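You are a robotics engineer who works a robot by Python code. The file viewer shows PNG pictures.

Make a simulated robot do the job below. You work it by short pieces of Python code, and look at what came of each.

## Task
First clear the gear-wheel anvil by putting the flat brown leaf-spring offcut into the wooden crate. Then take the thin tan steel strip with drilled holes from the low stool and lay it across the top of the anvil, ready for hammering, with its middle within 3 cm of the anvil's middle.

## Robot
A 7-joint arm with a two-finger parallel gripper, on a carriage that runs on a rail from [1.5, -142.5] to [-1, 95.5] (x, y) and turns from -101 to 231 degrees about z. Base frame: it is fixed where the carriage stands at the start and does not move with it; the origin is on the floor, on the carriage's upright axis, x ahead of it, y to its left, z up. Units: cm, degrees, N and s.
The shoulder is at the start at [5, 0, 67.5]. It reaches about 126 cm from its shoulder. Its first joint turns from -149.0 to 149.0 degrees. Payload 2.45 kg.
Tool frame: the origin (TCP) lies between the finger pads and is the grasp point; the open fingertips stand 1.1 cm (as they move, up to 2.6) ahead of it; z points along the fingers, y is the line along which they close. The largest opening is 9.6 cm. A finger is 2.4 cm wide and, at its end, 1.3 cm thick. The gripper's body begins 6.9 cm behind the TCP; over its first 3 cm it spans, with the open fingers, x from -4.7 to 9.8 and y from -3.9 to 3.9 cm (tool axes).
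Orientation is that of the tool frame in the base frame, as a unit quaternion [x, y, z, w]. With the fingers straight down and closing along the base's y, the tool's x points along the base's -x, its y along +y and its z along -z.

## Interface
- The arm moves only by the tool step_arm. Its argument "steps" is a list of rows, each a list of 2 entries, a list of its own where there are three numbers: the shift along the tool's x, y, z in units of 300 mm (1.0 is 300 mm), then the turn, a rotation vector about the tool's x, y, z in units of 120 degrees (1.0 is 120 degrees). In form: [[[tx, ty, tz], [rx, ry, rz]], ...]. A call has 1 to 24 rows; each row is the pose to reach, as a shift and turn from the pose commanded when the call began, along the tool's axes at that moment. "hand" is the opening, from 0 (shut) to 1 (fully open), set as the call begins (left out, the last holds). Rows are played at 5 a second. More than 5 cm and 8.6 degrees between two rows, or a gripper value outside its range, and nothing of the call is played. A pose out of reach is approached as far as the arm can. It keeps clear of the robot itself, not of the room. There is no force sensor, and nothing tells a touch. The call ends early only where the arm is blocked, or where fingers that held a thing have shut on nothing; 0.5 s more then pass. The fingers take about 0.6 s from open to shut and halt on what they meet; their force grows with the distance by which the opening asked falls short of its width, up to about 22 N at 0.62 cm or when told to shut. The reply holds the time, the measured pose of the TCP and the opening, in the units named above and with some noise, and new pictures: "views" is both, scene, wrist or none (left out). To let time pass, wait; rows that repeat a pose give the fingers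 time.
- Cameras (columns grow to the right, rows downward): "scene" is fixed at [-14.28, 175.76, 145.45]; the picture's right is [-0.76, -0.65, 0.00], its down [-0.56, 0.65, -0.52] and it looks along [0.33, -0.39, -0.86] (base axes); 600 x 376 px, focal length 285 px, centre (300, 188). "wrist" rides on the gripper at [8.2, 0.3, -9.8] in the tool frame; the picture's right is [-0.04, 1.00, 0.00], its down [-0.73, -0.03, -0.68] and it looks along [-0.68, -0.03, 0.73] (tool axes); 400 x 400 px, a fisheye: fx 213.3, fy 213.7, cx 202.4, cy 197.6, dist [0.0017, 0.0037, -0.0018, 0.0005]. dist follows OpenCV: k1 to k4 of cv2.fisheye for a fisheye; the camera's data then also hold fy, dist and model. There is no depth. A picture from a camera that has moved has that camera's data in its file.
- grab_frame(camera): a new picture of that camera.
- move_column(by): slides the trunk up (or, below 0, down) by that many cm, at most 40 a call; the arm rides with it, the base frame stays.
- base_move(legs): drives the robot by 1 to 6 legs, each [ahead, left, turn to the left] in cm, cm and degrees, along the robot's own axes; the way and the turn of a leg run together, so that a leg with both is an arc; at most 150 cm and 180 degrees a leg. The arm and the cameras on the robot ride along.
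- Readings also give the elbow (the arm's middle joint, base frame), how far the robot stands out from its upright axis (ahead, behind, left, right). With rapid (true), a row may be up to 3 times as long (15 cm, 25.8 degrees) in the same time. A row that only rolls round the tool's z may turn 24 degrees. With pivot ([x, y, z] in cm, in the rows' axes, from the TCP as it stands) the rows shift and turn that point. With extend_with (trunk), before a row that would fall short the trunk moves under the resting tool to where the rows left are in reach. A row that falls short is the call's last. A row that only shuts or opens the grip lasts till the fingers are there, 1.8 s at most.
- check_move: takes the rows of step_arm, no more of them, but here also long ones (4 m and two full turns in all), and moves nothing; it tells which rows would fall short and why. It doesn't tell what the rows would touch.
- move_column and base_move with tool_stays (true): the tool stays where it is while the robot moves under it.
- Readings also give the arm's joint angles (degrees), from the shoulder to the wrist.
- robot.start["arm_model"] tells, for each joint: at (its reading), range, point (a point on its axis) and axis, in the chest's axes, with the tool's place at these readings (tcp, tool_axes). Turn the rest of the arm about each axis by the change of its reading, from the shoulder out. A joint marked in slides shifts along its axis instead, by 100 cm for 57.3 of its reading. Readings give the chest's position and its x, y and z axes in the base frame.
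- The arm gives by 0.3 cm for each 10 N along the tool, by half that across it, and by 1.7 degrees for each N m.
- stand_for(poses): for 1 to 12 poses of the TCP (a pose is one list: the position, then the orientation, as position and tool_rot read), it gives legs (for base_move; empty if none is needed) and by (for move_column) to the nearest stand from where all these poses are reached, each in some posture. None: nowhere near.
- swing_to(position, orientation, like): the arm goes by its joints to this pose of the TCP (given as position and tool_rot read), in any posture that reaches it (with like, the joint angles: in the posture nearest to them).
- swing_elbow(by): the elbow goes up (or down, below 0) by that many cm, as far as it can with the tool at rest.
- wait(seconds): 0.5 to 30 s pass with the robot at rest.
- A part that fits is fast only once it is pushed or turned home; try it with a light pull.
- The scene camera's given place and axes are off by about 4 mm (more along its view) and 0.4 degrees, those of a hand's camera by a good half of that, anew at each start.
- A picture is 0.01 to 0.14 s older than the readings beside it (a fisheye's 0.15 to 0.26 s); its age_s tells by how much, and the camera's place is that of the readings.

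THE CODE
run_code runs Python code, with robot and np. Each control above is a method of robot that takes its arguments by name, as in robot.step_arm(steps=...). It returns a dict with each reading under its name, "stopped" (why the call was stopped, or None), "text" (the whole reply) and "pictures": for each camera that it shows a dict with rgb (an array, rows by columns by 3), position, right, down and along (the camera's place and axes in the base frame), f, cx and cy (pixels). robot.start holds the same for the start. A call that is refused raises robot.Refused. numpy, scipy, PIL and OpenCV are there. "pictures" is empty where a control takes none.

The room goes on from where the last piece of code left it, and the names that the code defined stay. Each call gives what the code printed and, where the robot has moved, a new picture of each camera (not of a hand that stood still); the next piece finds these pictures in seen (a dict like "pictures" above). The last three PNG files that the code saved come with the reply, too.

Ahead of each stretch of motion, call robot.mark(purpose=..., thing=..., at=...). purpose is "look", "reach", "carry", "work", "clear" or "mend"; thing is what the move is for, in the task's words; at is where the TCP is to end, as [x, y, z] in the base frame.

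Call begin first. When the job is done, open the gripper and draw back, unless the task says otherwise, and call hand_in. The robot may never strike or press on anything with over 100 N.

Request:
begin()

```text
The code runs in /workdir/runs/start0.
time_s: 0.0
position: [35.17, 55.4, 36.4]
tool_rot: [0.0, 1.0, -0.001, -0.001]
width: 9.58
joint angles: [-61.4, 81.5, 5.1, 5.1, 0.0, -81.5, 61.5]
elbow: [30.31, 47.01, 59.72]
trunk travel left (down, up): [-18.0, 53.0]
robot x, y, heading: [0.21, 0.13, -0.0]
stands out: [40.2, 26.7, 116.6, 163.6]
chest position: [0.1, -0.01, 67.57]
chest axes: [[1.0, 0.0, 0.0], [0.0, 1.0, 0.0], [0.0, 0.0, 1.0]]
at 0 s; pictures: scene, wrist
```

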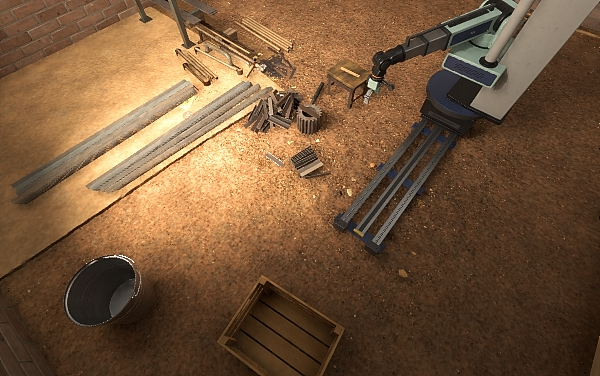

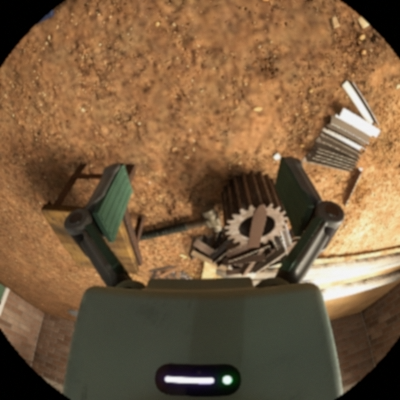

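```python
from PIL import Image
import cv2
s=robot.start
print({k:v for k,v in s.items() if k not in('pictures',)})
for c,p in s['pictures'].items():
    print(c,{k:v for k,v in p.items() if k!='rgb'})
def crop(p,box,k,name):
    im=Image.fromarray(p['rgb']).crop(box)
    im=im.resize((im.width*k,im.height*k),Image.BICUBIC); im.save(name)
crop(s['pictures']['scene'],(240,30,420,190),6,'a.png')
crop(s['pictures']['wrist'],(0,60,400,320),3,'b.png')
crop(s['pictures']['scene'],(190,250,370,376),6,'c.png')
```

```text
{'stopped': None, 'text': 'time_s: 0.0\nposition: [35.17, 55.4, 36.4]\ntool_rot: [0.0, 1.0, -0.001, -0.001]\nwidth: 9.58\njoint angles: [-61.4, 81.5, 5.1, 5.1, 0.0, -81.5, 61.5]\nelbow: [30.31, 47.01, 59.72]\ntrunk travel left (down, up): [-18.0, 53.0]\nrobot x, y, heading: [0.21, 0.13, -0.0]\nstands out: [40.2, 26.7, 116.6, 163.6]\nchest position: [0.1, -0.01, 67.57]\nchest axes: [[1.0, 0.0, 0.0], [0.0, 1.0, 0.0], [0.0, 0.0, 1.0]]', 'time_s': 0.0, 'position': [35.17, 55.4, 36.4], 'tool_rot': [0.0, 1.0, -0.001, -0.001], 'width': 9.58, 'joint angles': [-61.4, 81.5, 5.1, 5.1, 0.0, -81.5, 61.5], 'elbow': [30.31, 47.01, 59.72], 'trunk travel left (down, up)': [-18.0, 53.0], 'robot x, y, heading': [0.21, 0.13, -0.0], 'stands out': [40.2, 26.7, 116.6, 163.6], 'chest position': [0.1, -0.01, 67.57], 'chest axes': [[1.0, 0.0, 0.0], [0.0, 1.0, 0.0], [0.0, 0.0, 1.0]], 'arm_model': {'at': [-61.45, 81.54, 5.12, 5.12, 0.0, -81.54, 61.45], 'range': [[-147.0, 147.0], [38.0, 138.0], [0.0, 17.0], [0.0, 17.0], [-164.0, 164.0], [-115.0, 115.0], [-172.0, 172.0]], 'point': [[5.0, 0.0, -13.0], [5.0, 0.0, 0.0], [25.3, 37.3, -6.32], [30.47, 46.8, -7.93], [30.47, 46.8, -7.93], [35.19, 55.49, -9.4], [35.19, 55.49, -15.9]], 'axis': [[0.0, 0.0, -1.0], [0.8784, -0.4779, 0.0], [0.4727, 0.8688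, -0.1471], [0.4727, 0.8688, -0.1471], [0.4727, 0.8688, -0.1471], [0.8784, -0.4779, 0.0001], [0.0, 0.0, -1.0]], 'slides': [False, False, True, True, False, False, False], 'tcp': [35.19, 55.49, -31.06], 'tool_axes': [[-1.0, 0.0, 0.0], [0.0, 1.0, 0.0], [0.0, 0.0, -1.0]]}}
scene {'position': array([-14.28, 175.76, 145.45]), 'right': array([-0.7606, -0.6492,  0.    ]), 'down': array([-0.5564,  0.6519, -0.5151]), 'along': array([ 0.3344, -0.3918, -0.8571]), 'f': 284.6, 'cx': 300.0, 'cy': 188.0, 'age_s': 0.116}
wrist {'position': array([27.1 , 55.93, 46.34]), 'right': array([0.0407, 0.9992, 0.0014]), 'down': array([ 0.7347, -0.0308,  0.6777]), 'along': array([ 0.6772, -0.0266, -0.7353]), 'f': 213.3, 'cx': 202.4, 'cy': 197.6, 'fy': 213.7, 'dist': array([ 0.0017,  0.0037, -0.0018,  0.0005]), 'model': 'fisheye', 'age_s': 0.206}
at 0 s; pictures: a.png, b.png, c.png
```

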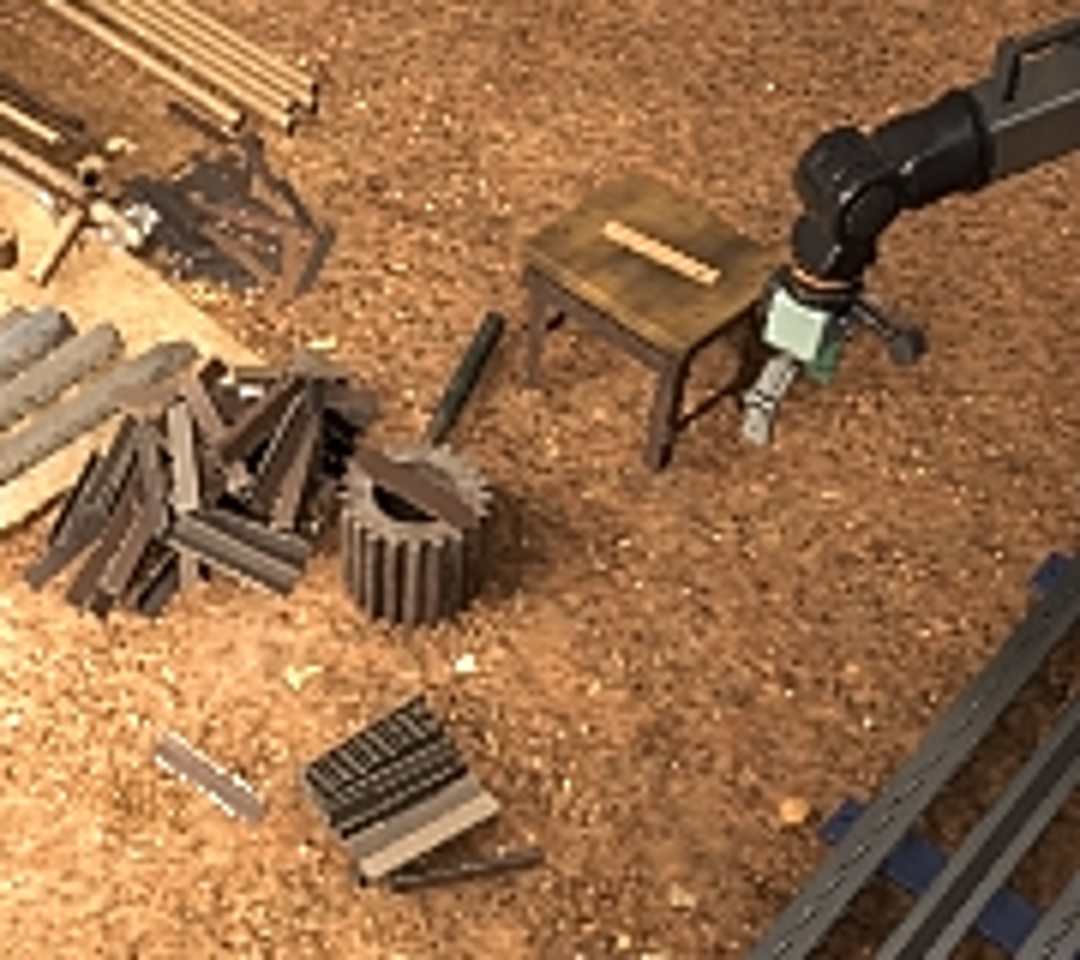

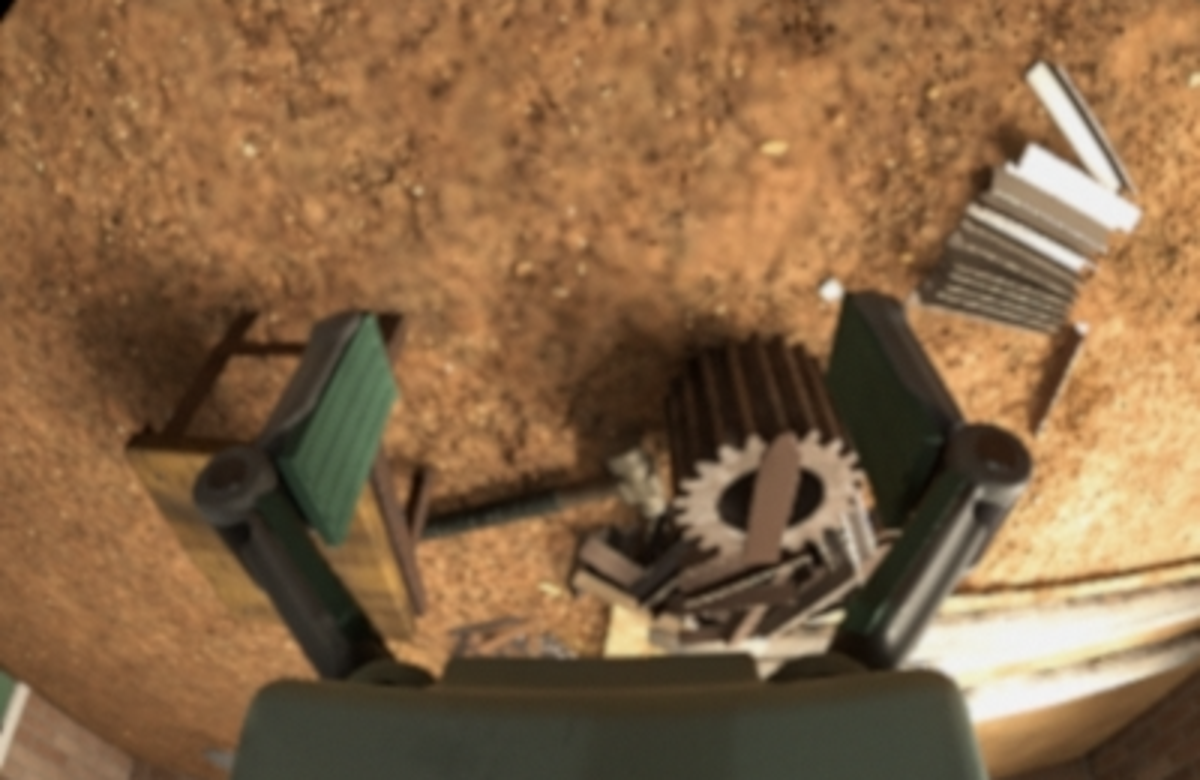

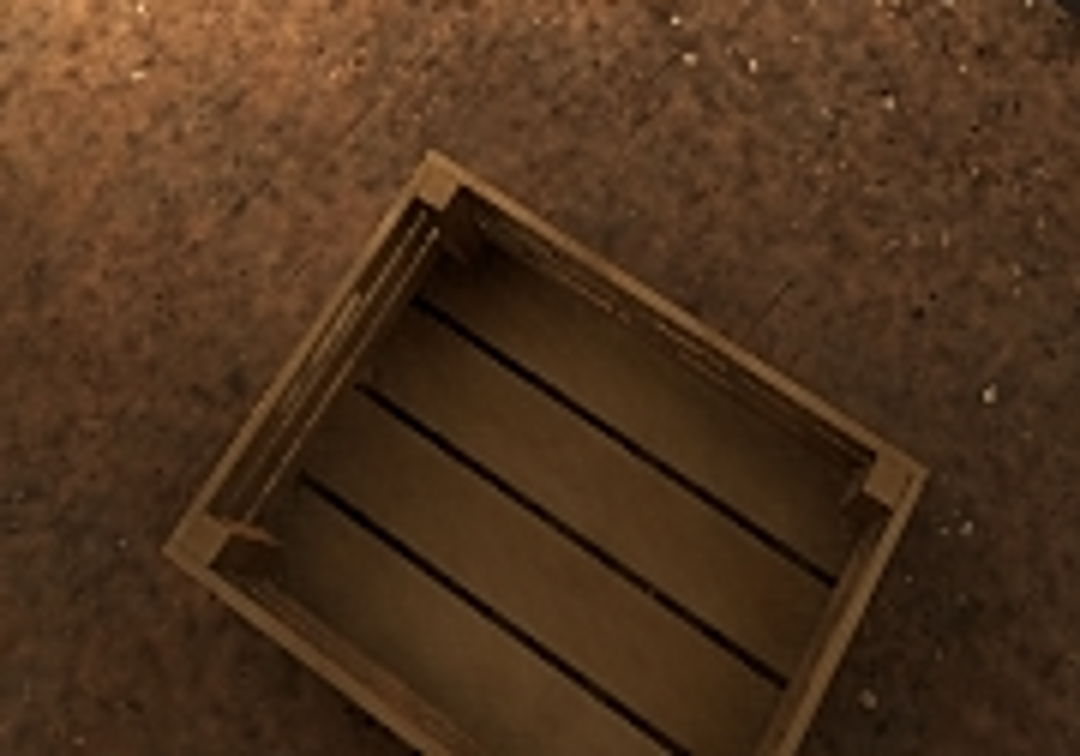

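```python
from scipy.spatial.transform import Rotation as R
def avg(cam,n=6):
    ps=[robot.grab_frame(camera=cam)['pictures'][cam] for _ in range(n)]
    p=dict(ps[-1]); p['rgb']=np.mean([q['rgb'].astype(float) for q in ps],0).round().astype(np.uint8)
    for k in('position','right','down','along'): p[k]=np.mean([q[k] for q in ps],0)
    return p
def ray(p,u,v):
    if p.get('model')=='fisheye':
        x=(u-p['cx'])/p['f']; y=(v-p['cy'])/p['fy']; td=np.hypot(x,y); t=td; k=p['dist']
        for _ in range(10): t=td/(1+k[0]*t**2+k[1]*t**4+k[2]*t**6+k[3]*t**8)
        d=np.array([np.sin(t)*x/td,np.sin(t)*y/td,np.cos(t)])
    else:
        d=np.array([(u-p['cx'])/p['f'],(v-p['cy'])/p['f'],1.])
    w=d[0]*p['right']+d[1]*p['down']+d[2]*p['along']
    return w/np.linalg.norm(w)
def proj(p,X):
    X=np.atleast_2d(np.array(X,float))-p['position']
    x,y,z=X@p['right'],X@p['down'],X@p['along']
    if p.get('model')=='fisheye':
        r=np.hypot(x,y); t=np.arctan2(r,z); k=p['dist']; td=t*(1+k[0]*t**2+k[1]*t**4+k[2]*t**6+k[3]*t**8)
        return np.c_[p['cx']+p['f']*td*x/r,p['cy']+p['fy']*td*y/r]
    return np.c_[p['cx']+p['f']*x/z,p['cy']+p['f']*y/z]
def onz(p,u,v,z):
    d=ray(p,u,v); return p['position']+d*(z-p['position'][2])/d[2]
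def tri(obs):
    A=np.zeros((3,3));b=np.zeros(3)
    for p,u,v in obs:
        d=ray(p,u,v);M=np.eye(3)-np.outer(d,d);A+=M;b+=M@p['position']
    X=np.linalg.solve(A,b)
    return X.round(2),[round(float(np.linalg.norm(np.cross(X-p['position'],ray(p,u,v)))),2) for p,u,v in obs]
S0=avg('scene');W0=avg('wrist')
crop(S0,(285,95,335,140),20,'a.png')
crop(W0,(210,165,300,265),10,'b.png')
crop(S0,(320,50,380,115),16,'c.png')
```

```text
at 0 s; pictures: a.png, b.png, c.png
```

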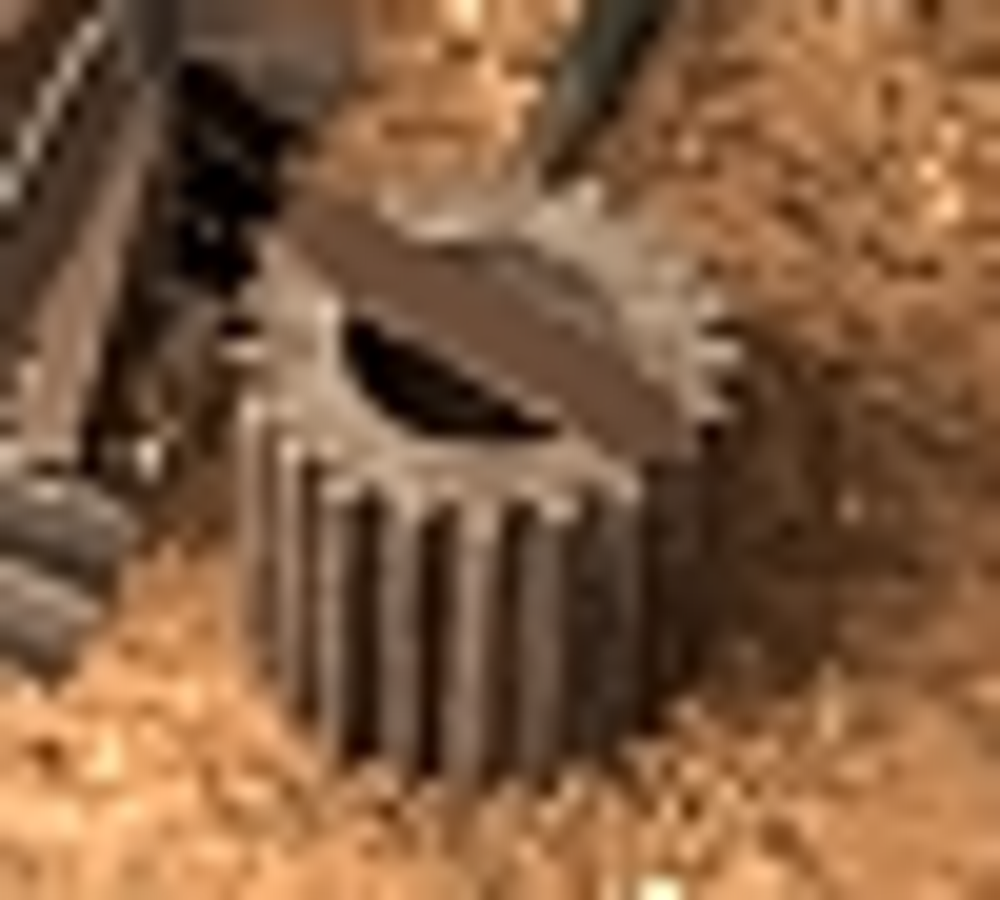

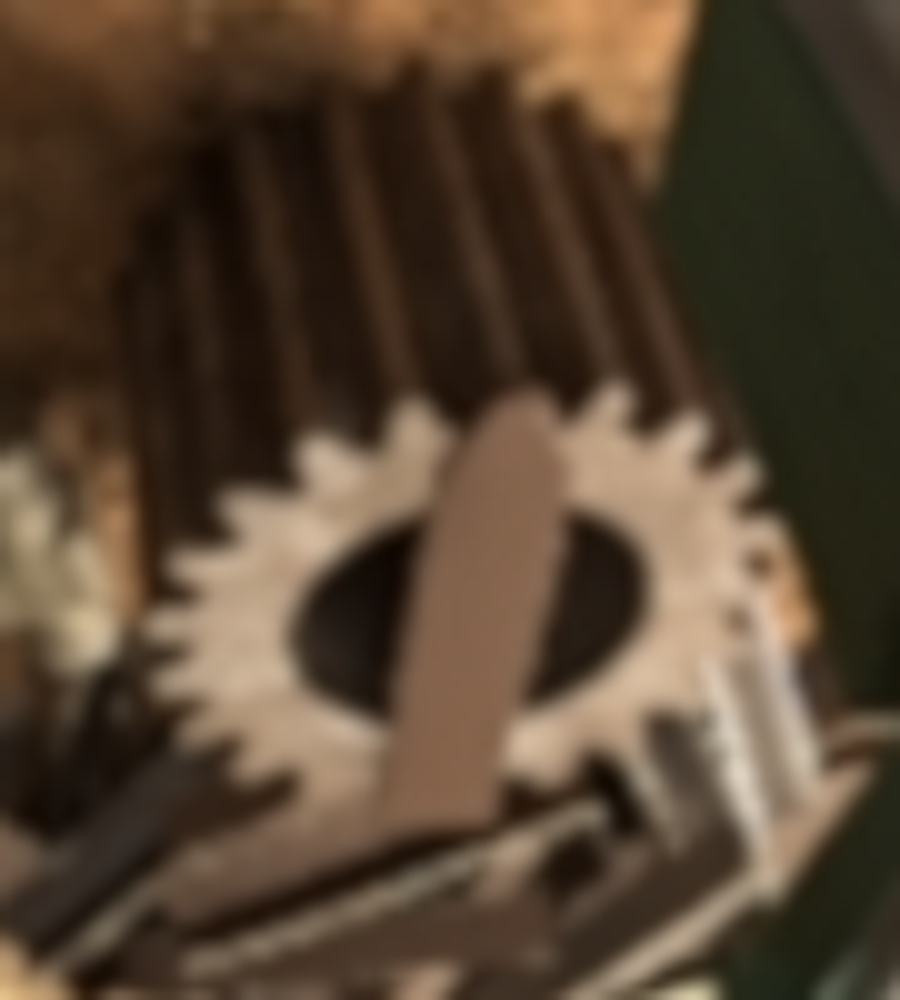

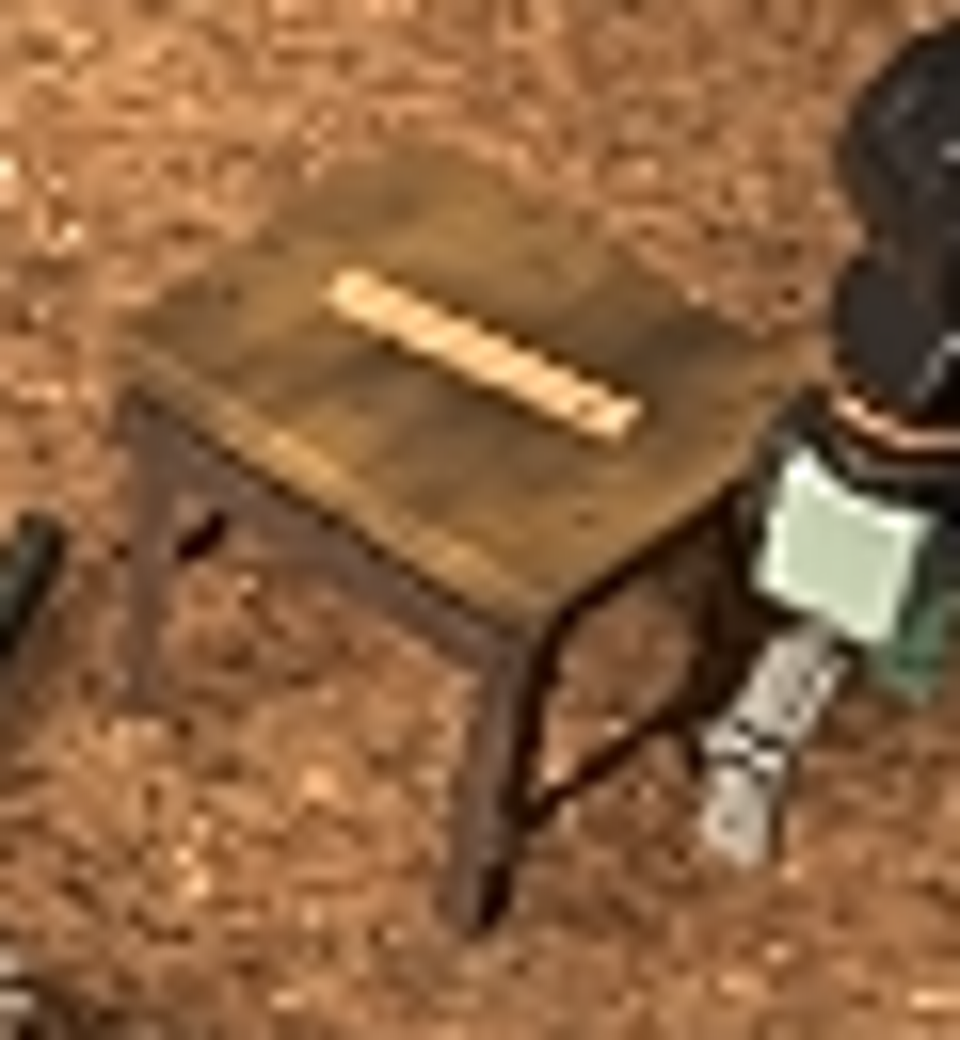

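```python
sa=lambda X,Y:(S0,285+X/20,95+Y/20)
wb=lambda X,Y:(W0,210+X/10,165+Y/10)
sc=lambda X,Y:(S0,320+X/16,50+Y/16)
print('bore',tri([sa(485,342),wb(470,613)]))
print('tip',tri([sa(685,450),wb(530,392)]))
print('end',tri([sa(305,212),wb(440,822)]))
for z in(15,17,19):
    print(z,[onz(*o,z).round(1) for o in(sa(220,350),sa(745,350),sa(485,342),wb(148,625),wb(785,530),wb(290,640),wb(650,585))])
print('gear bottom near', onz(*sa(465,795),0), [onz(*sa(480,530),z).round(1) for z in (15,17,19)])
print('stool leg',onz(*sc(475,935),0),onz(*sc(140,710),0))
for z in(22,25,28):
    print(z,[onz(*o,z).round(1) for o in(sc(535,612),sc(110,330),sc(420,135),sc(335,283),sc(632,420))])
cc=lambda X,Y:(S0,190+X/6,250+Y/6)
for z in(12,16,20,25):
    print(z,[onz(*o,z).round(1) for o in(cc(430,150),cc(930,470),cc(163,550))])
print([onz(*o,1.5).round(1) for o in(cc(468,265),cc(275,543),cc(843,503))])
print([onz(*o,20).round(1) for o in(cc(443,207),cc(230,533),cc(862,487))])
```

```text
bore (array([69.53, 68.08, 12.66]), [0.65, 0.65])
tip (array([61.13, 68.15, 13.29]), [0.75, 0.75])
end (array([77.16, 68.22, 13.82]), [0.52, 0.52])
15 [array([74.9, 75.2, 15. ]), array([62.2, 64.3, 15. ]), array([68.7, 69.4, 15. ]), array([65.6, 59.6, 15. ]), array([63.3, 74.7, 15. ]), array([66.4, 63. , 15. ]), array([65. , 71.6, 15. ])]
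17 [array([73.6, 76.7, 17. ]), array([61.1, 66. , 17. ]), array([67.5, 71. , 17. ]), array([63.1, 59.4, 17. ]), array([61. , 73.5, 17. ]), array([63.9, 62.6, 17. ]), array([62.6, 70.6, 17. ])]
19 [array([72.2, 78.2, 19. ]), array([59.9, 67.7, 19. ]), array([66.2, 72.7, 19. ]), array([60.7, 59.1, 19. ]), array([58.7, 72.3, 19. ]), array([61.4, 62.1, 19. ]), array([60.2, 69.6, 19. ])]
gear bottom near [65.34646632 73.92837549  0.        ] [array([63.7, 75.8, 15. ]), array([62.5, 77.3, 17. ]), array([61.3, 78.8, 19. ])]
stool leg [58.5686243  35.55457728  0.        ] [78.91584729 33.65408898  0.        ]
22 [array([56.3, 40.3, 22. ]), array([79.9, 37.5, 22. ]), array([77.7, 18.3, 22. ]), array([74.6, 28.9, 22. ]), array([60. , 28.1, 22. ])]
25 [array([54.5, 43.6, 25. ]), array([77.7, 40.9, 25. ]), array([75.5, 22.1, 25. ]), array([72.4, 32.4, 25. ]), array([58.2, 31.6, 25. ])]
28 [array([52.8, 46.9, 28. ]), array([75.4, 44.2, 28. ]), array([73.3, 26. , 28. ]), array([70.3, 36. , 28. ]), array([56.4, 35.2, 28. ])]
12 [array([ 20.8, 161.9,  12. ]), array([-21.5, 155. ,  12. ]), array([ 15.7, 193.3,  12. ])]
16 [array([ 19.8, 162.4,  16. ]), array([-21.3, 155.6,  16. ]), array([ 14.8, 192.8,  16. ])]
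20 [array([ 18.7, 162.8,  20. ]), array([-21.1, 156.2,  20. ]), array([ 13.9, 192.2,  20. ])]
25 [array([ 17.4, 163.3,  25. ]), array([-20.8, 157. ,  25. ]), array([ 12.8, 191.6,  25. ])]
[array([ 14.9, 165.4,   1.5]), array([ 12.1, 189. ,   1.5]), array([-18.4, 159.4,   1.5])]
[array([ 15.2, 165. ,  20. ]), array([ 11.4, 188.8,  20. ]), array([-18.3, 160. ,  20. ])]
at 0 s; pictures: none, as the robot has not moved
```

```python
from scipy.spatial.transform import Slerp
from scipy.interpolate import CubicSpline
RD=R.from_quat([0,1,0,0])
def down(yaw): return R.from_euler('z',yaw,degrees=True)*RD
state={'p':np.array(robot.start['position'],float),'R':R.from_quat(robot.start['tool_rot'])}
def sync(r): state['p']=np.array(r['position'],float); state['R']=R.from_quat(r['tool_rot'])
def curve(pts,rad=8):
    pts=[np.array(p,float) for p in pts]; out=[pts[0]]
    for i in range(1,len(pts)-1):
        a,b,c=pts[i-1],pts[i],pts[i+1]
        la,lc=np.linalg.norm(a-b),np.linalg.norm(c-b)
        p0=b+(a-b)/la*min(rad,la*0.5); p2=b+(c-b)/lc*min(rad,lc*0.5)
        for t in np.linspace(0,1,15): out.append((1-t)**2*p0+2*t*(1-t)*b+t*t*p2)
    out.append(pts[-1]); out=np.array(out)
    s=np.r_[0,np.cumsum(np.linalg.norm(np.diff(out,axis=0),axis=1))]
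    return out,s
def plan(pts,Rg=None,step=4.5,nmin=2,turn=(0,1)):
    p0,R0=state['p'],state['R']; Rg=R0 if Rg is None else Rg
    C,s=curve([p0]+list(pts)); L=s[-1]; rv=(R0.inv()*Rg).as_rotvec(degrees=True)
    for n in range(nmin,25):
        t=(np.arange(n)+.5); ramp=min(2.5,n/2); v=np.minimum(1,np.minimum(t,n-t)/ramp); u=np.cumsum(v)/v.sum()
        w=np.clip((u-turn[0])/(turn[1]-turn[0]),0,1)
        if np.diff(np.r_[0,u]).max()*L<=step and np.diff(np.r_[0,w]).max()*np.linalg.norm(rv)<=8.3: break
    else: raise ValueError('too long %f'%L)
    rows=[]
    for ui,wi in zip(u,w):
        P=np.array([np.interp(ui*L,s,C[:,k]) for k in range(3)])
        rows.append([(R0.inv().apply(P-p0)/30).tolist(),(rv*wi/120).tolist()])
    return rows,np.array(pts[-1],float),Rg
def show(r): print({k:r[k] for k in('stopped','time_s','position','tool_rot','width','joint angles','robot x, y, heading','chest position') if k in r})
def go(pts,Rg=None,hand=None,**kw):
    rows,pg,Rg=plan(pts,Rg,**kw)
    a=dict(steps=rows)
    if hand is not None: a['hand']=hand
    r=robot.step_arm(**a); show(r)
    if r['stopped']: sync(r); print(r['text'])
    else: state['p']=pg; state['R']=Rg
    return r
print([onz(*o,13.3).round(2) for o in(wb(530,392),wb(440,822),wb(408,600),wb(548,600))])
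robot.mark(purpose='reach',thing='flat brown leaf-spring offcut',at=[68.5,68,15])
r=go([[66.5,67.8,23.5]],down(0),hand=0.68)
W1=avg('wrist');S1=avg('scene')
crop(W1,(0,0,400,400),3,'a.png')
```

```text
[array([60.1 , 68.17, 13.3 ]), array([77.08, 68.48, 13.3 ]), array([67.14, 66.23, 13.3 ]), array([67.42, 69.86, 13.3 ])]
{'stopped': None, 'time_s': 2.9, 'position': [66.62, 68.03, 23.71], 'tool_rot': [0.0, 1.0, -0.001, -0.001], 'width': 6.45, 'joint angles': [-47.9, 76.4, 13.9, 13.9, 0.0, -76.4, 47.8], 'robot x, y, heading': [0.21, 0.13, -0.0], 'chest position': [0.1, -0.01, 67.57]}
at 3 s; pictures: scene, wrist, a.png
```

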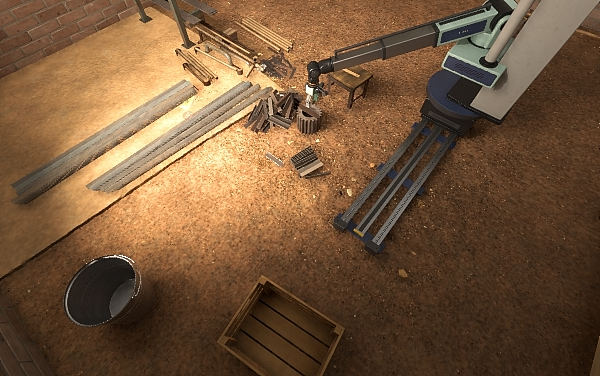

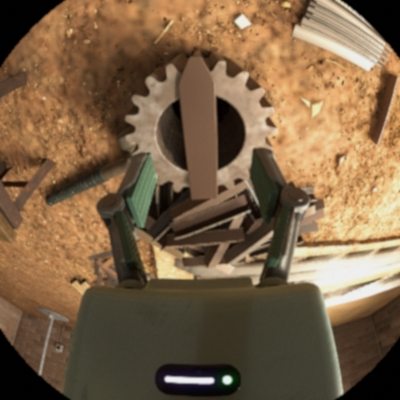

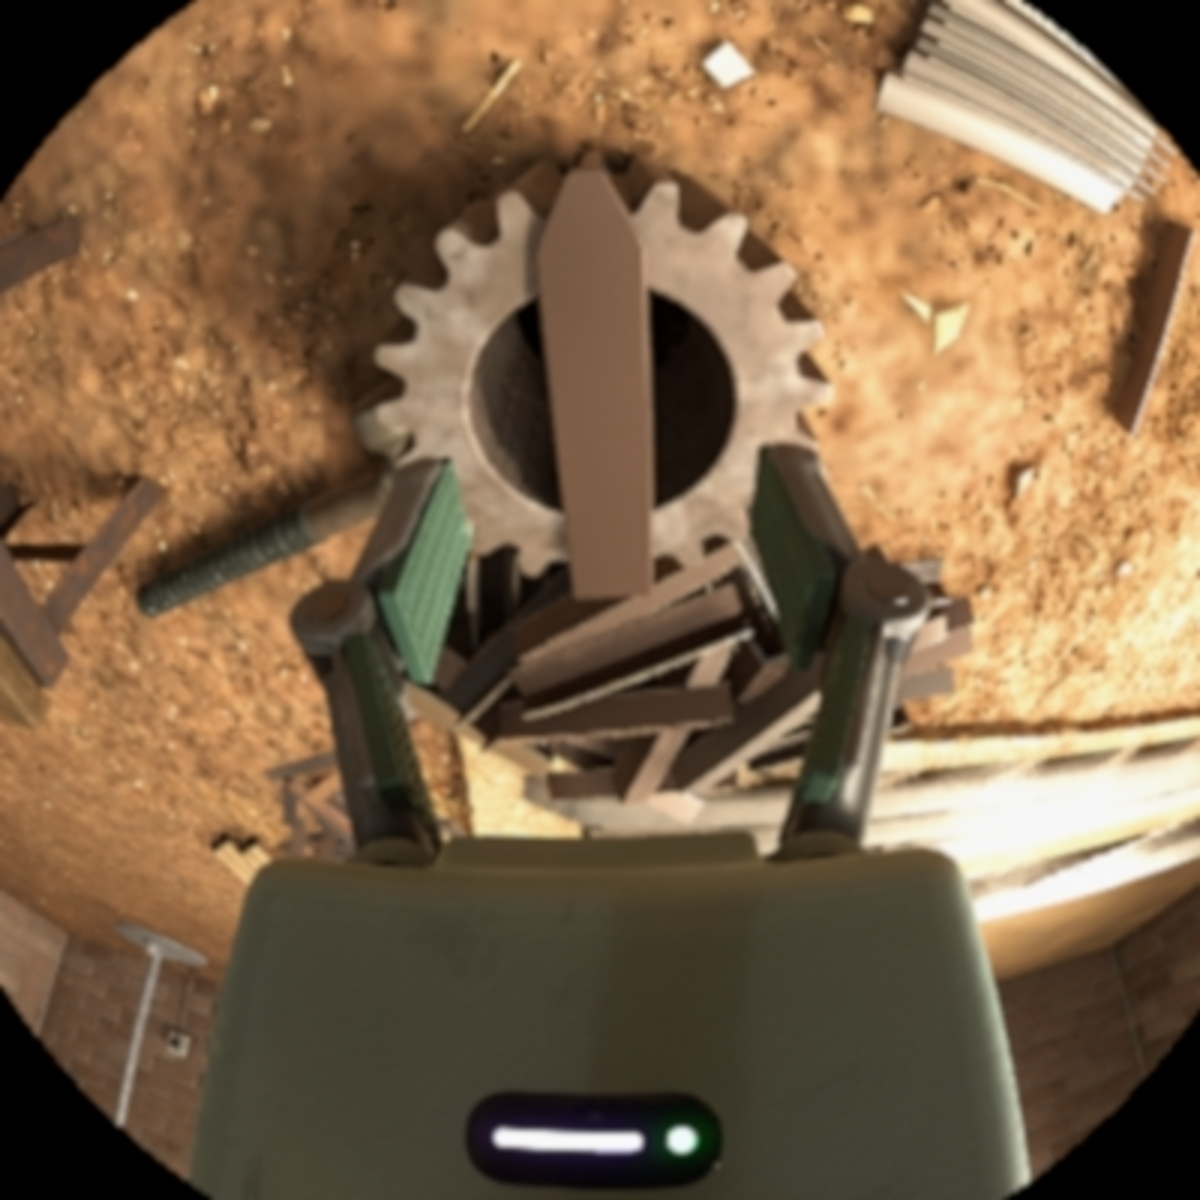

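```python
w1=lambda X,Y:(W1,X/3,Y/3)
print('tip',tri([w1(588,170),wb(530,395)]))
print('endL',tri([w1(574,598),wb(382,826)]),'endR',tri([w1(650,594),wb(498,818)]))
for a,b in [((510,192),(412,398)),((447,230),(312,435)),((398,290),(225,492)),((375,353),(165,560)),((666,182),(622,383)),((740,213),(700,412))]:
    print('tooth',tri([w1(*a),wb(*b)]))
def ortho(p,c,z,half=12,k=40):
    g=(np.arange(int(2*half*k))+.5)/k-half
    X,Y=np.meshgrid(c[0]+g,c[1]+g,indexing='ij')
    uv=proj(p,np.c_[X.ravel(),Y.ravel(),np.full(X.size,z)])-0.5
    return cv2.remap(p['rgb'],uv[:,0].reshape(X.shape).astype('f4'),uv[:,1].reshape(X.shape).astype('f4'),cv2.INTER_CUBIC)
def grid(im,c,half=12,k=40,st=2):
    im=im.copy(); ov=im.copy()
    for v in range(int(np.ceil((c[0]-half)/st))*st,int(c[0]+half)+1,st):
        y=int((v-c[0]+half)*k); cv2.line(ov,(0,y),(im.shape[1],y),(0,255,255),1); cv2.putText(im,str(v),(2,y-2),0,.45,(0,255,255),1);cv2.putText(ov,str(v),(2,y-2),0,.45,(0,255,255),1)
    for v in range(int(np.ceil((c[1]-half)/st))*st,int(c[1]+half)+1,st):
        x=int((v-c[1]+half)*k); cv2.line(ov,(x,0),(x,im.shape[0]),(0,255,255),1); cv2.putText(im,str(v),(x+2,12),0,.45,(0,255,255),1);cv2.putText(ov,str(v),(x+2,12),0,.45,(0,255,255),1)
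    return (0.65*im+0.35*ov).astype(np.uint8)
c=(69,68)
Image.fromarray(np.hstack([grid(ortho(p,c,12.7,12,30),c,12,30) for p in(W0,W1)])).save('a.png')
# fingertips in the tool frame
def tool_pt(p,u,v,tcp,Rt,x):
    o=Rt.inv().apply(p['position']-np.array(tcp)); d=Rt.inv().apply(ray(p,u,v)); return (o+d*(x-o[0])/d[0]).round(2)
print(tool_pt(W1,450/3,460/3,r['position'],RD,1.1),tool_pt(W1,763/3,447/3,r['position'],RD,1.1))
print(tool_pt(W0,372/3,60+313/3,robot.start['position'],RD,1.1),tool_pt(W0,847/3,60+293/3,robot.start['position'],RD,1.1))
print(W1['position'],W0['position'])
```

```text
tip (array([60.03, 67.96, 13.53]), [0.16, 0.16])
endL (array([76.23, 66.47, 14.04]), [0.19, 0.19]) endR (array([75.95, 69.64, 14.22]), [0.24, 0.24])
tooth (array([60.63, 65.49, 12.88]), [0.1, 0.1])
tooth (array([61.66, 63.34, 12.89]), [0.04, 0.04])
tooth (array([63.44, 61.43, 12.93]), [0.07, 0.07])
tooth (array([65.59, 60.15, 13.04]), [0.01, 0.01])
tooth (array([60.53, 70.33, 12.77]), [0.23, 0.23])
tooth (array([61.54, 72.55, 12.76]), [0.14, 0.14])
[ 1.1  -3.42  2.67] [1.1  3.63 2.78]
[ 1.1  -4.75  0.98] [1.1  5.33 1.13]
[58.4  68.47 33.32] [27.1  55.93 46.34]
at 3 s; pictures: a.png
```

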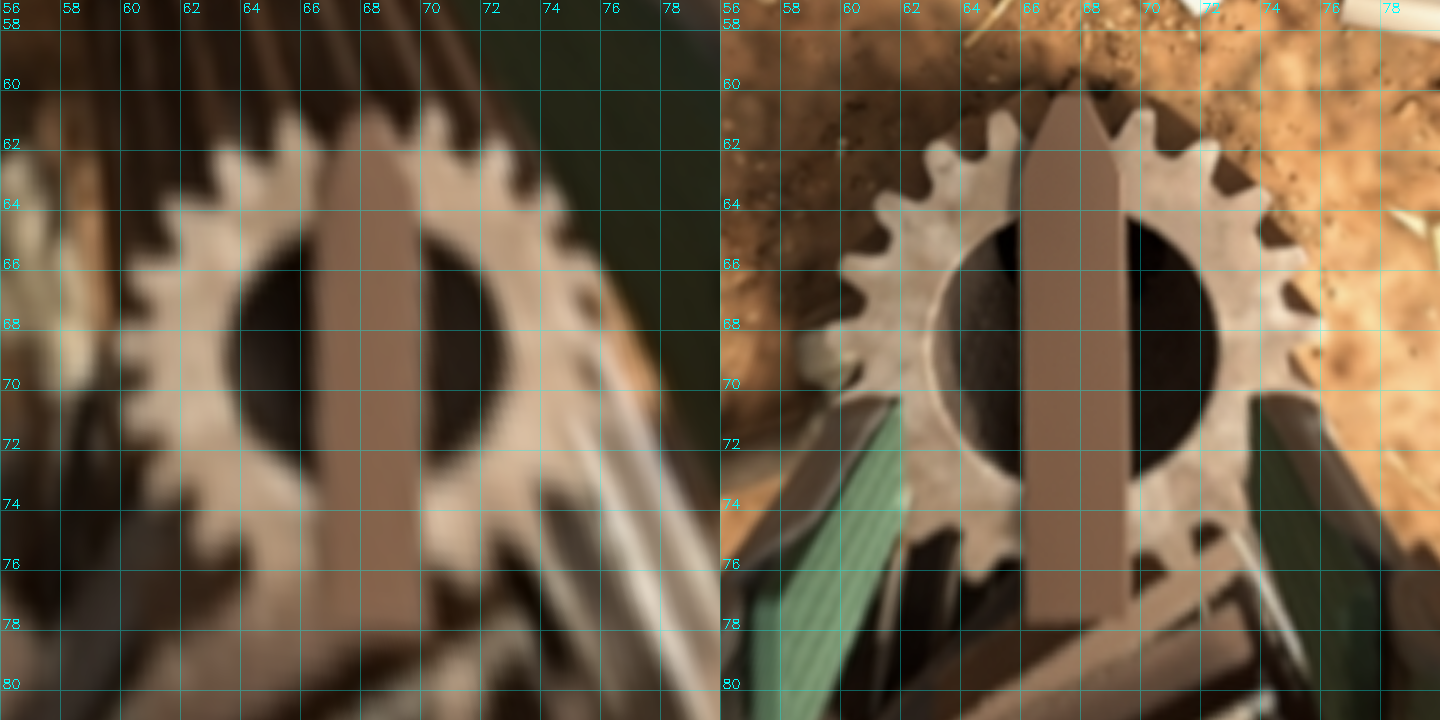

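```python
def meas(n=10):
    rs=[robot.grab_frame(camera='wrist') for _ in range(n)]
    if 'position' not in rs[0]: return None
    return np.mean([q['position'] for q in rs],0),R.from_quat([q['tool_rot'] for q in rs]).mean(),np.mean([q['width'] for q in rs])
m=meas(); print(m and (m[0],m[1].as_quat(),m[2]))
if m: state['p']=m[0]; state['R']=m[1]
else: state['p']=np.array([66.6,68.03,23.55])
robot.mark(purpose='reach',thing='flat brown leaf-spring offcut',at=[68.4,67.8,14.8])
r=go([[68.4,67.8,18.5],[68.4,67.8,14.8]],down(0),hand=0.53,step=2.6)
W2=avg('wrist')
crop(W2,(80,60,320,300),4,'a.png')
```

```text
None
{'stopped': None, 'time_s': 4.7, 'position': [68.46, 67.9, 14.8], 'tool_rot': [0.0, 1.0, -0.001, -0.001], 'width': 5.07, 'joint angles': [-46.9, 71.6, 14.9, 14.9, 0.0, -71.6, 46.9], 'robot x, y, heading': [0.21, 0.13, -0.0], 'chest position': [0.1, -0.01, 67.57]}
at 5 s; pictures: scene, wrist, a.png
```

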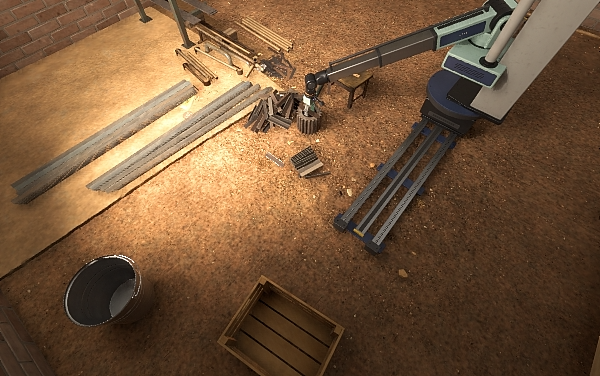

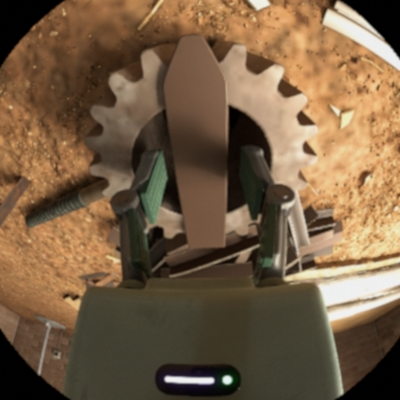

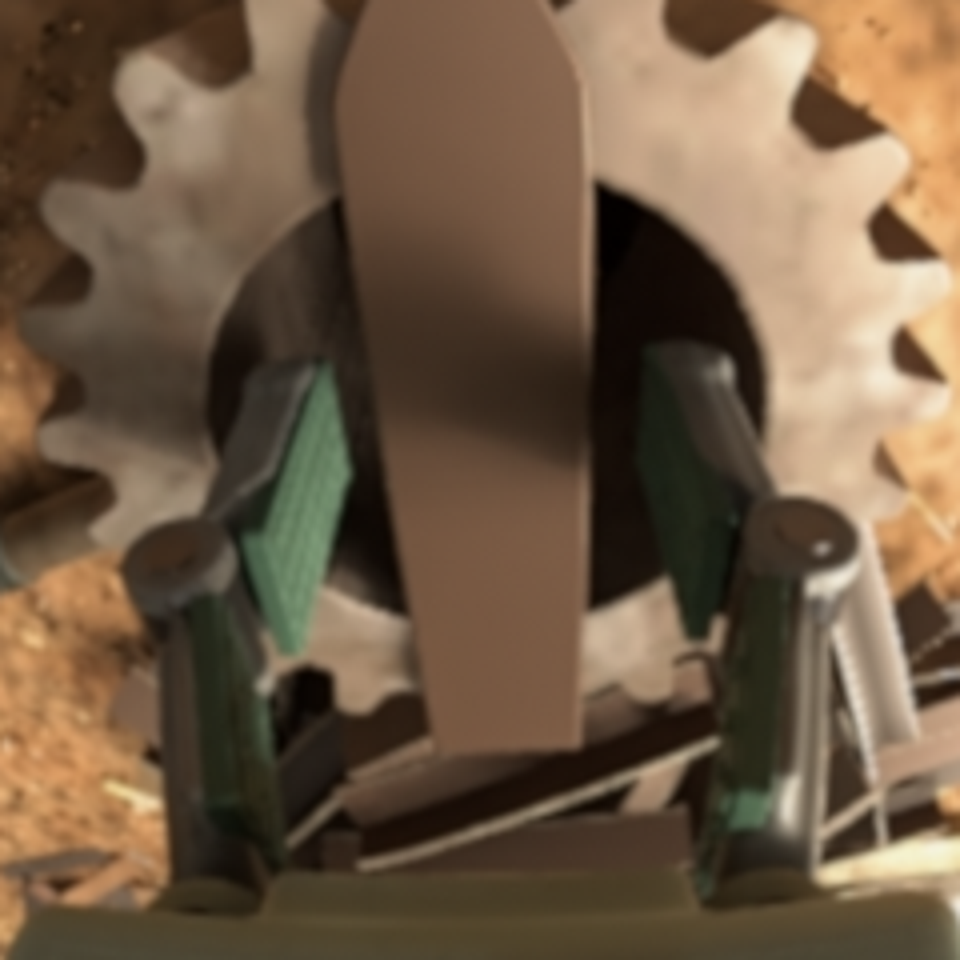

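```python
r=robot.step_arm(steps=[[[0,0,0],[0,0,0]]],hand=0); show(r)
W3=avg('wrist')
crop(W3,(80,60,320,300),4,'a.png')
print('bucket',[onz(S0,103,290,z).round(0) for z in (20,30)])
print(robot.stand_for(poses=[[-2,174.5,4,*down(9).as_quat()],[-2,174.5,36,*down(9).as_quat()]]))
rows,_,_=plan([[68.4,67.8,33],[35,86,35],[-1,90,35]],down(9),turn=(0.15,1),step=4.8)
print(len(rows),robot.check_move(steps=rows)['text'])
```

```text
{'stopped': None, 'time_s': 5.2, 'position': [68.47, 67.9, 14.81], 'tool_rot': [0.0, 1.0, -0.001, -0.001], 'width': 3.36, 'joint angles': [-46.9, 71.6, 14.9, 14.9, 0.0, -71.5, 46.9], 'robot x, y, heading': [0.21, 0.13, -0.0], 'chest position': [0.1, -0.01, 67.57]}
bucket [array([ 65., 211.,  20.]), array([ 59., 208.,  30.])]
{'stopped': None, 'text': 'legs: [[-0.95, 91.01, 0.0]]\nby: -10.0', 'legs': [[-0.95, 91.01, 0.0]], 'by': -10.0, 'pictures': {}}
22 every row is in reach
at 5 s; pictures: scene, wrist, a.png
```

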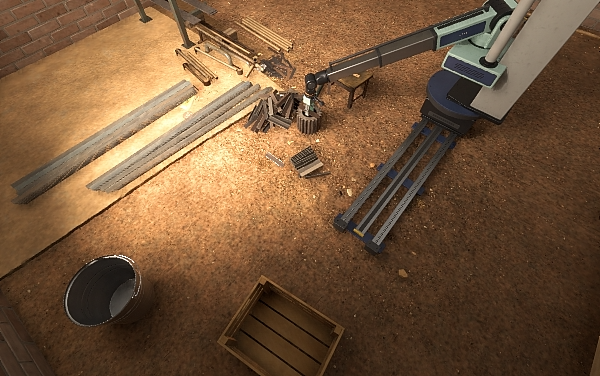

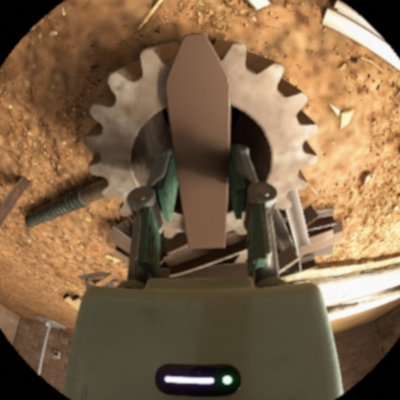

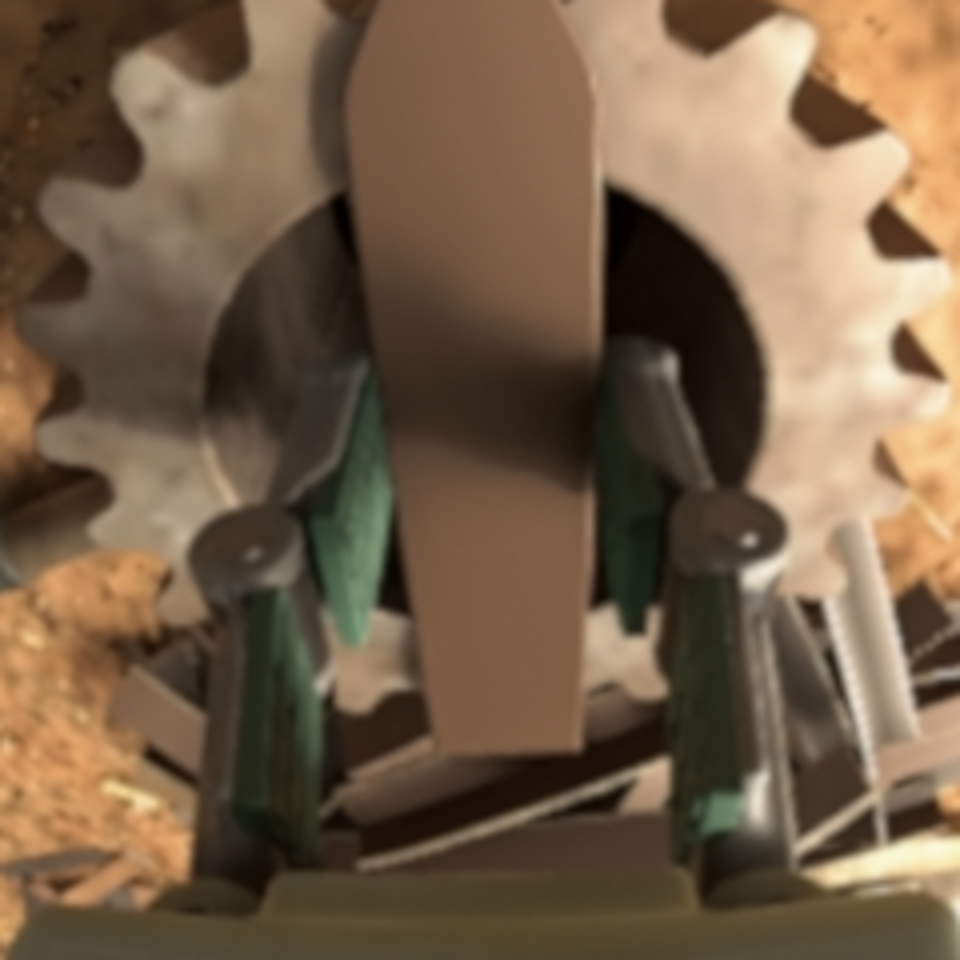

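```python
robot.mark(purpose='carry',thing='flat brown leaf-spring offcut',at=[-2,174.4,4.5])
r=go([[68.4,67.8,33],[35,82,35],[-1,86,35]],down(9),turn=(0.15,1),step=4.6)
W4=avg('wrist');S4=avg('scene')
crop(S4,(270,40,390,150),8,'a.png')
```

```text
{'stopped': None, 'time_s': 10.1, 'position': [-1.19, 85.66, 35.01], 'tool_rot': [-0.079, 0.997, 0.001, 0.003], 'width': 3.36, 'joint angles': [-94.2, 82.9, 11.6, 11.6, -0.3, -82.7, 85.2], 'robot x, y, heading': [0.21, 0.13, -0.0], 'chest position': [0.1, -0.0, 67.57]}
at 10 s; pictures: scene, wrist, a.png
```

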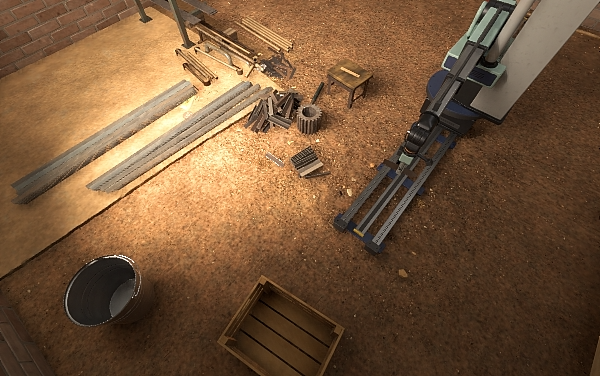

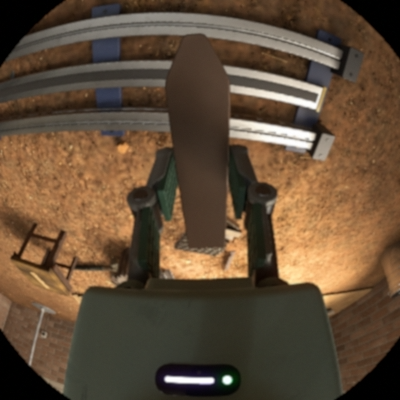

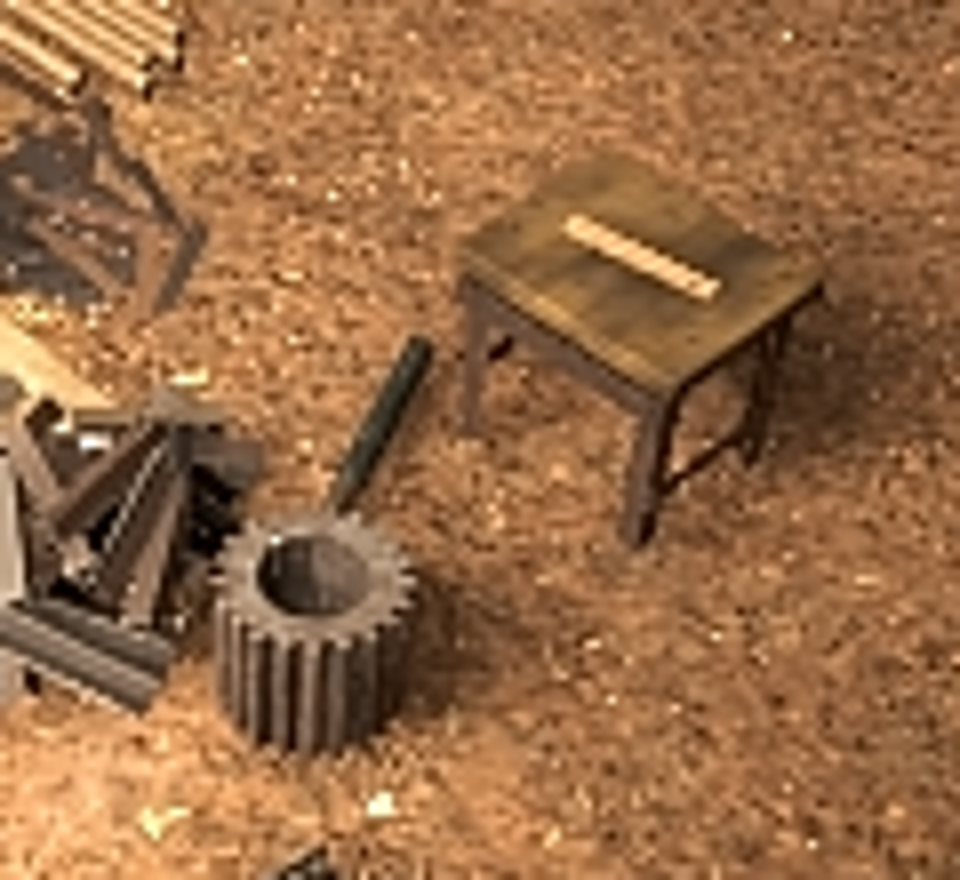

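```python
r=robot.base_move(legs=[[-0.92,88.5,0]]); show(r); sync(r)
W5=avg('wrist');S5=avg('scene')
crop(W5,(0,0,400,400),3,'a.png')
```

```text
{'stopped': None, 'time_s': 14.5, 'position': [-1.98, 172.43, 34.98], 'tool_rot': [-0.079, 0.997, 0.001, 0.003], 'width': 3.36, 'joint angles': [-94.2, 82.8, 11.6, 11.6, -0.3, -82.7, 85.1], 'robot x, y, heading': [-0.83, 86.71, -0.3], 'chest position': [-0.84, 86.79, 67.37]}
at 14 s; pictures: scene, wrist, a.png
```

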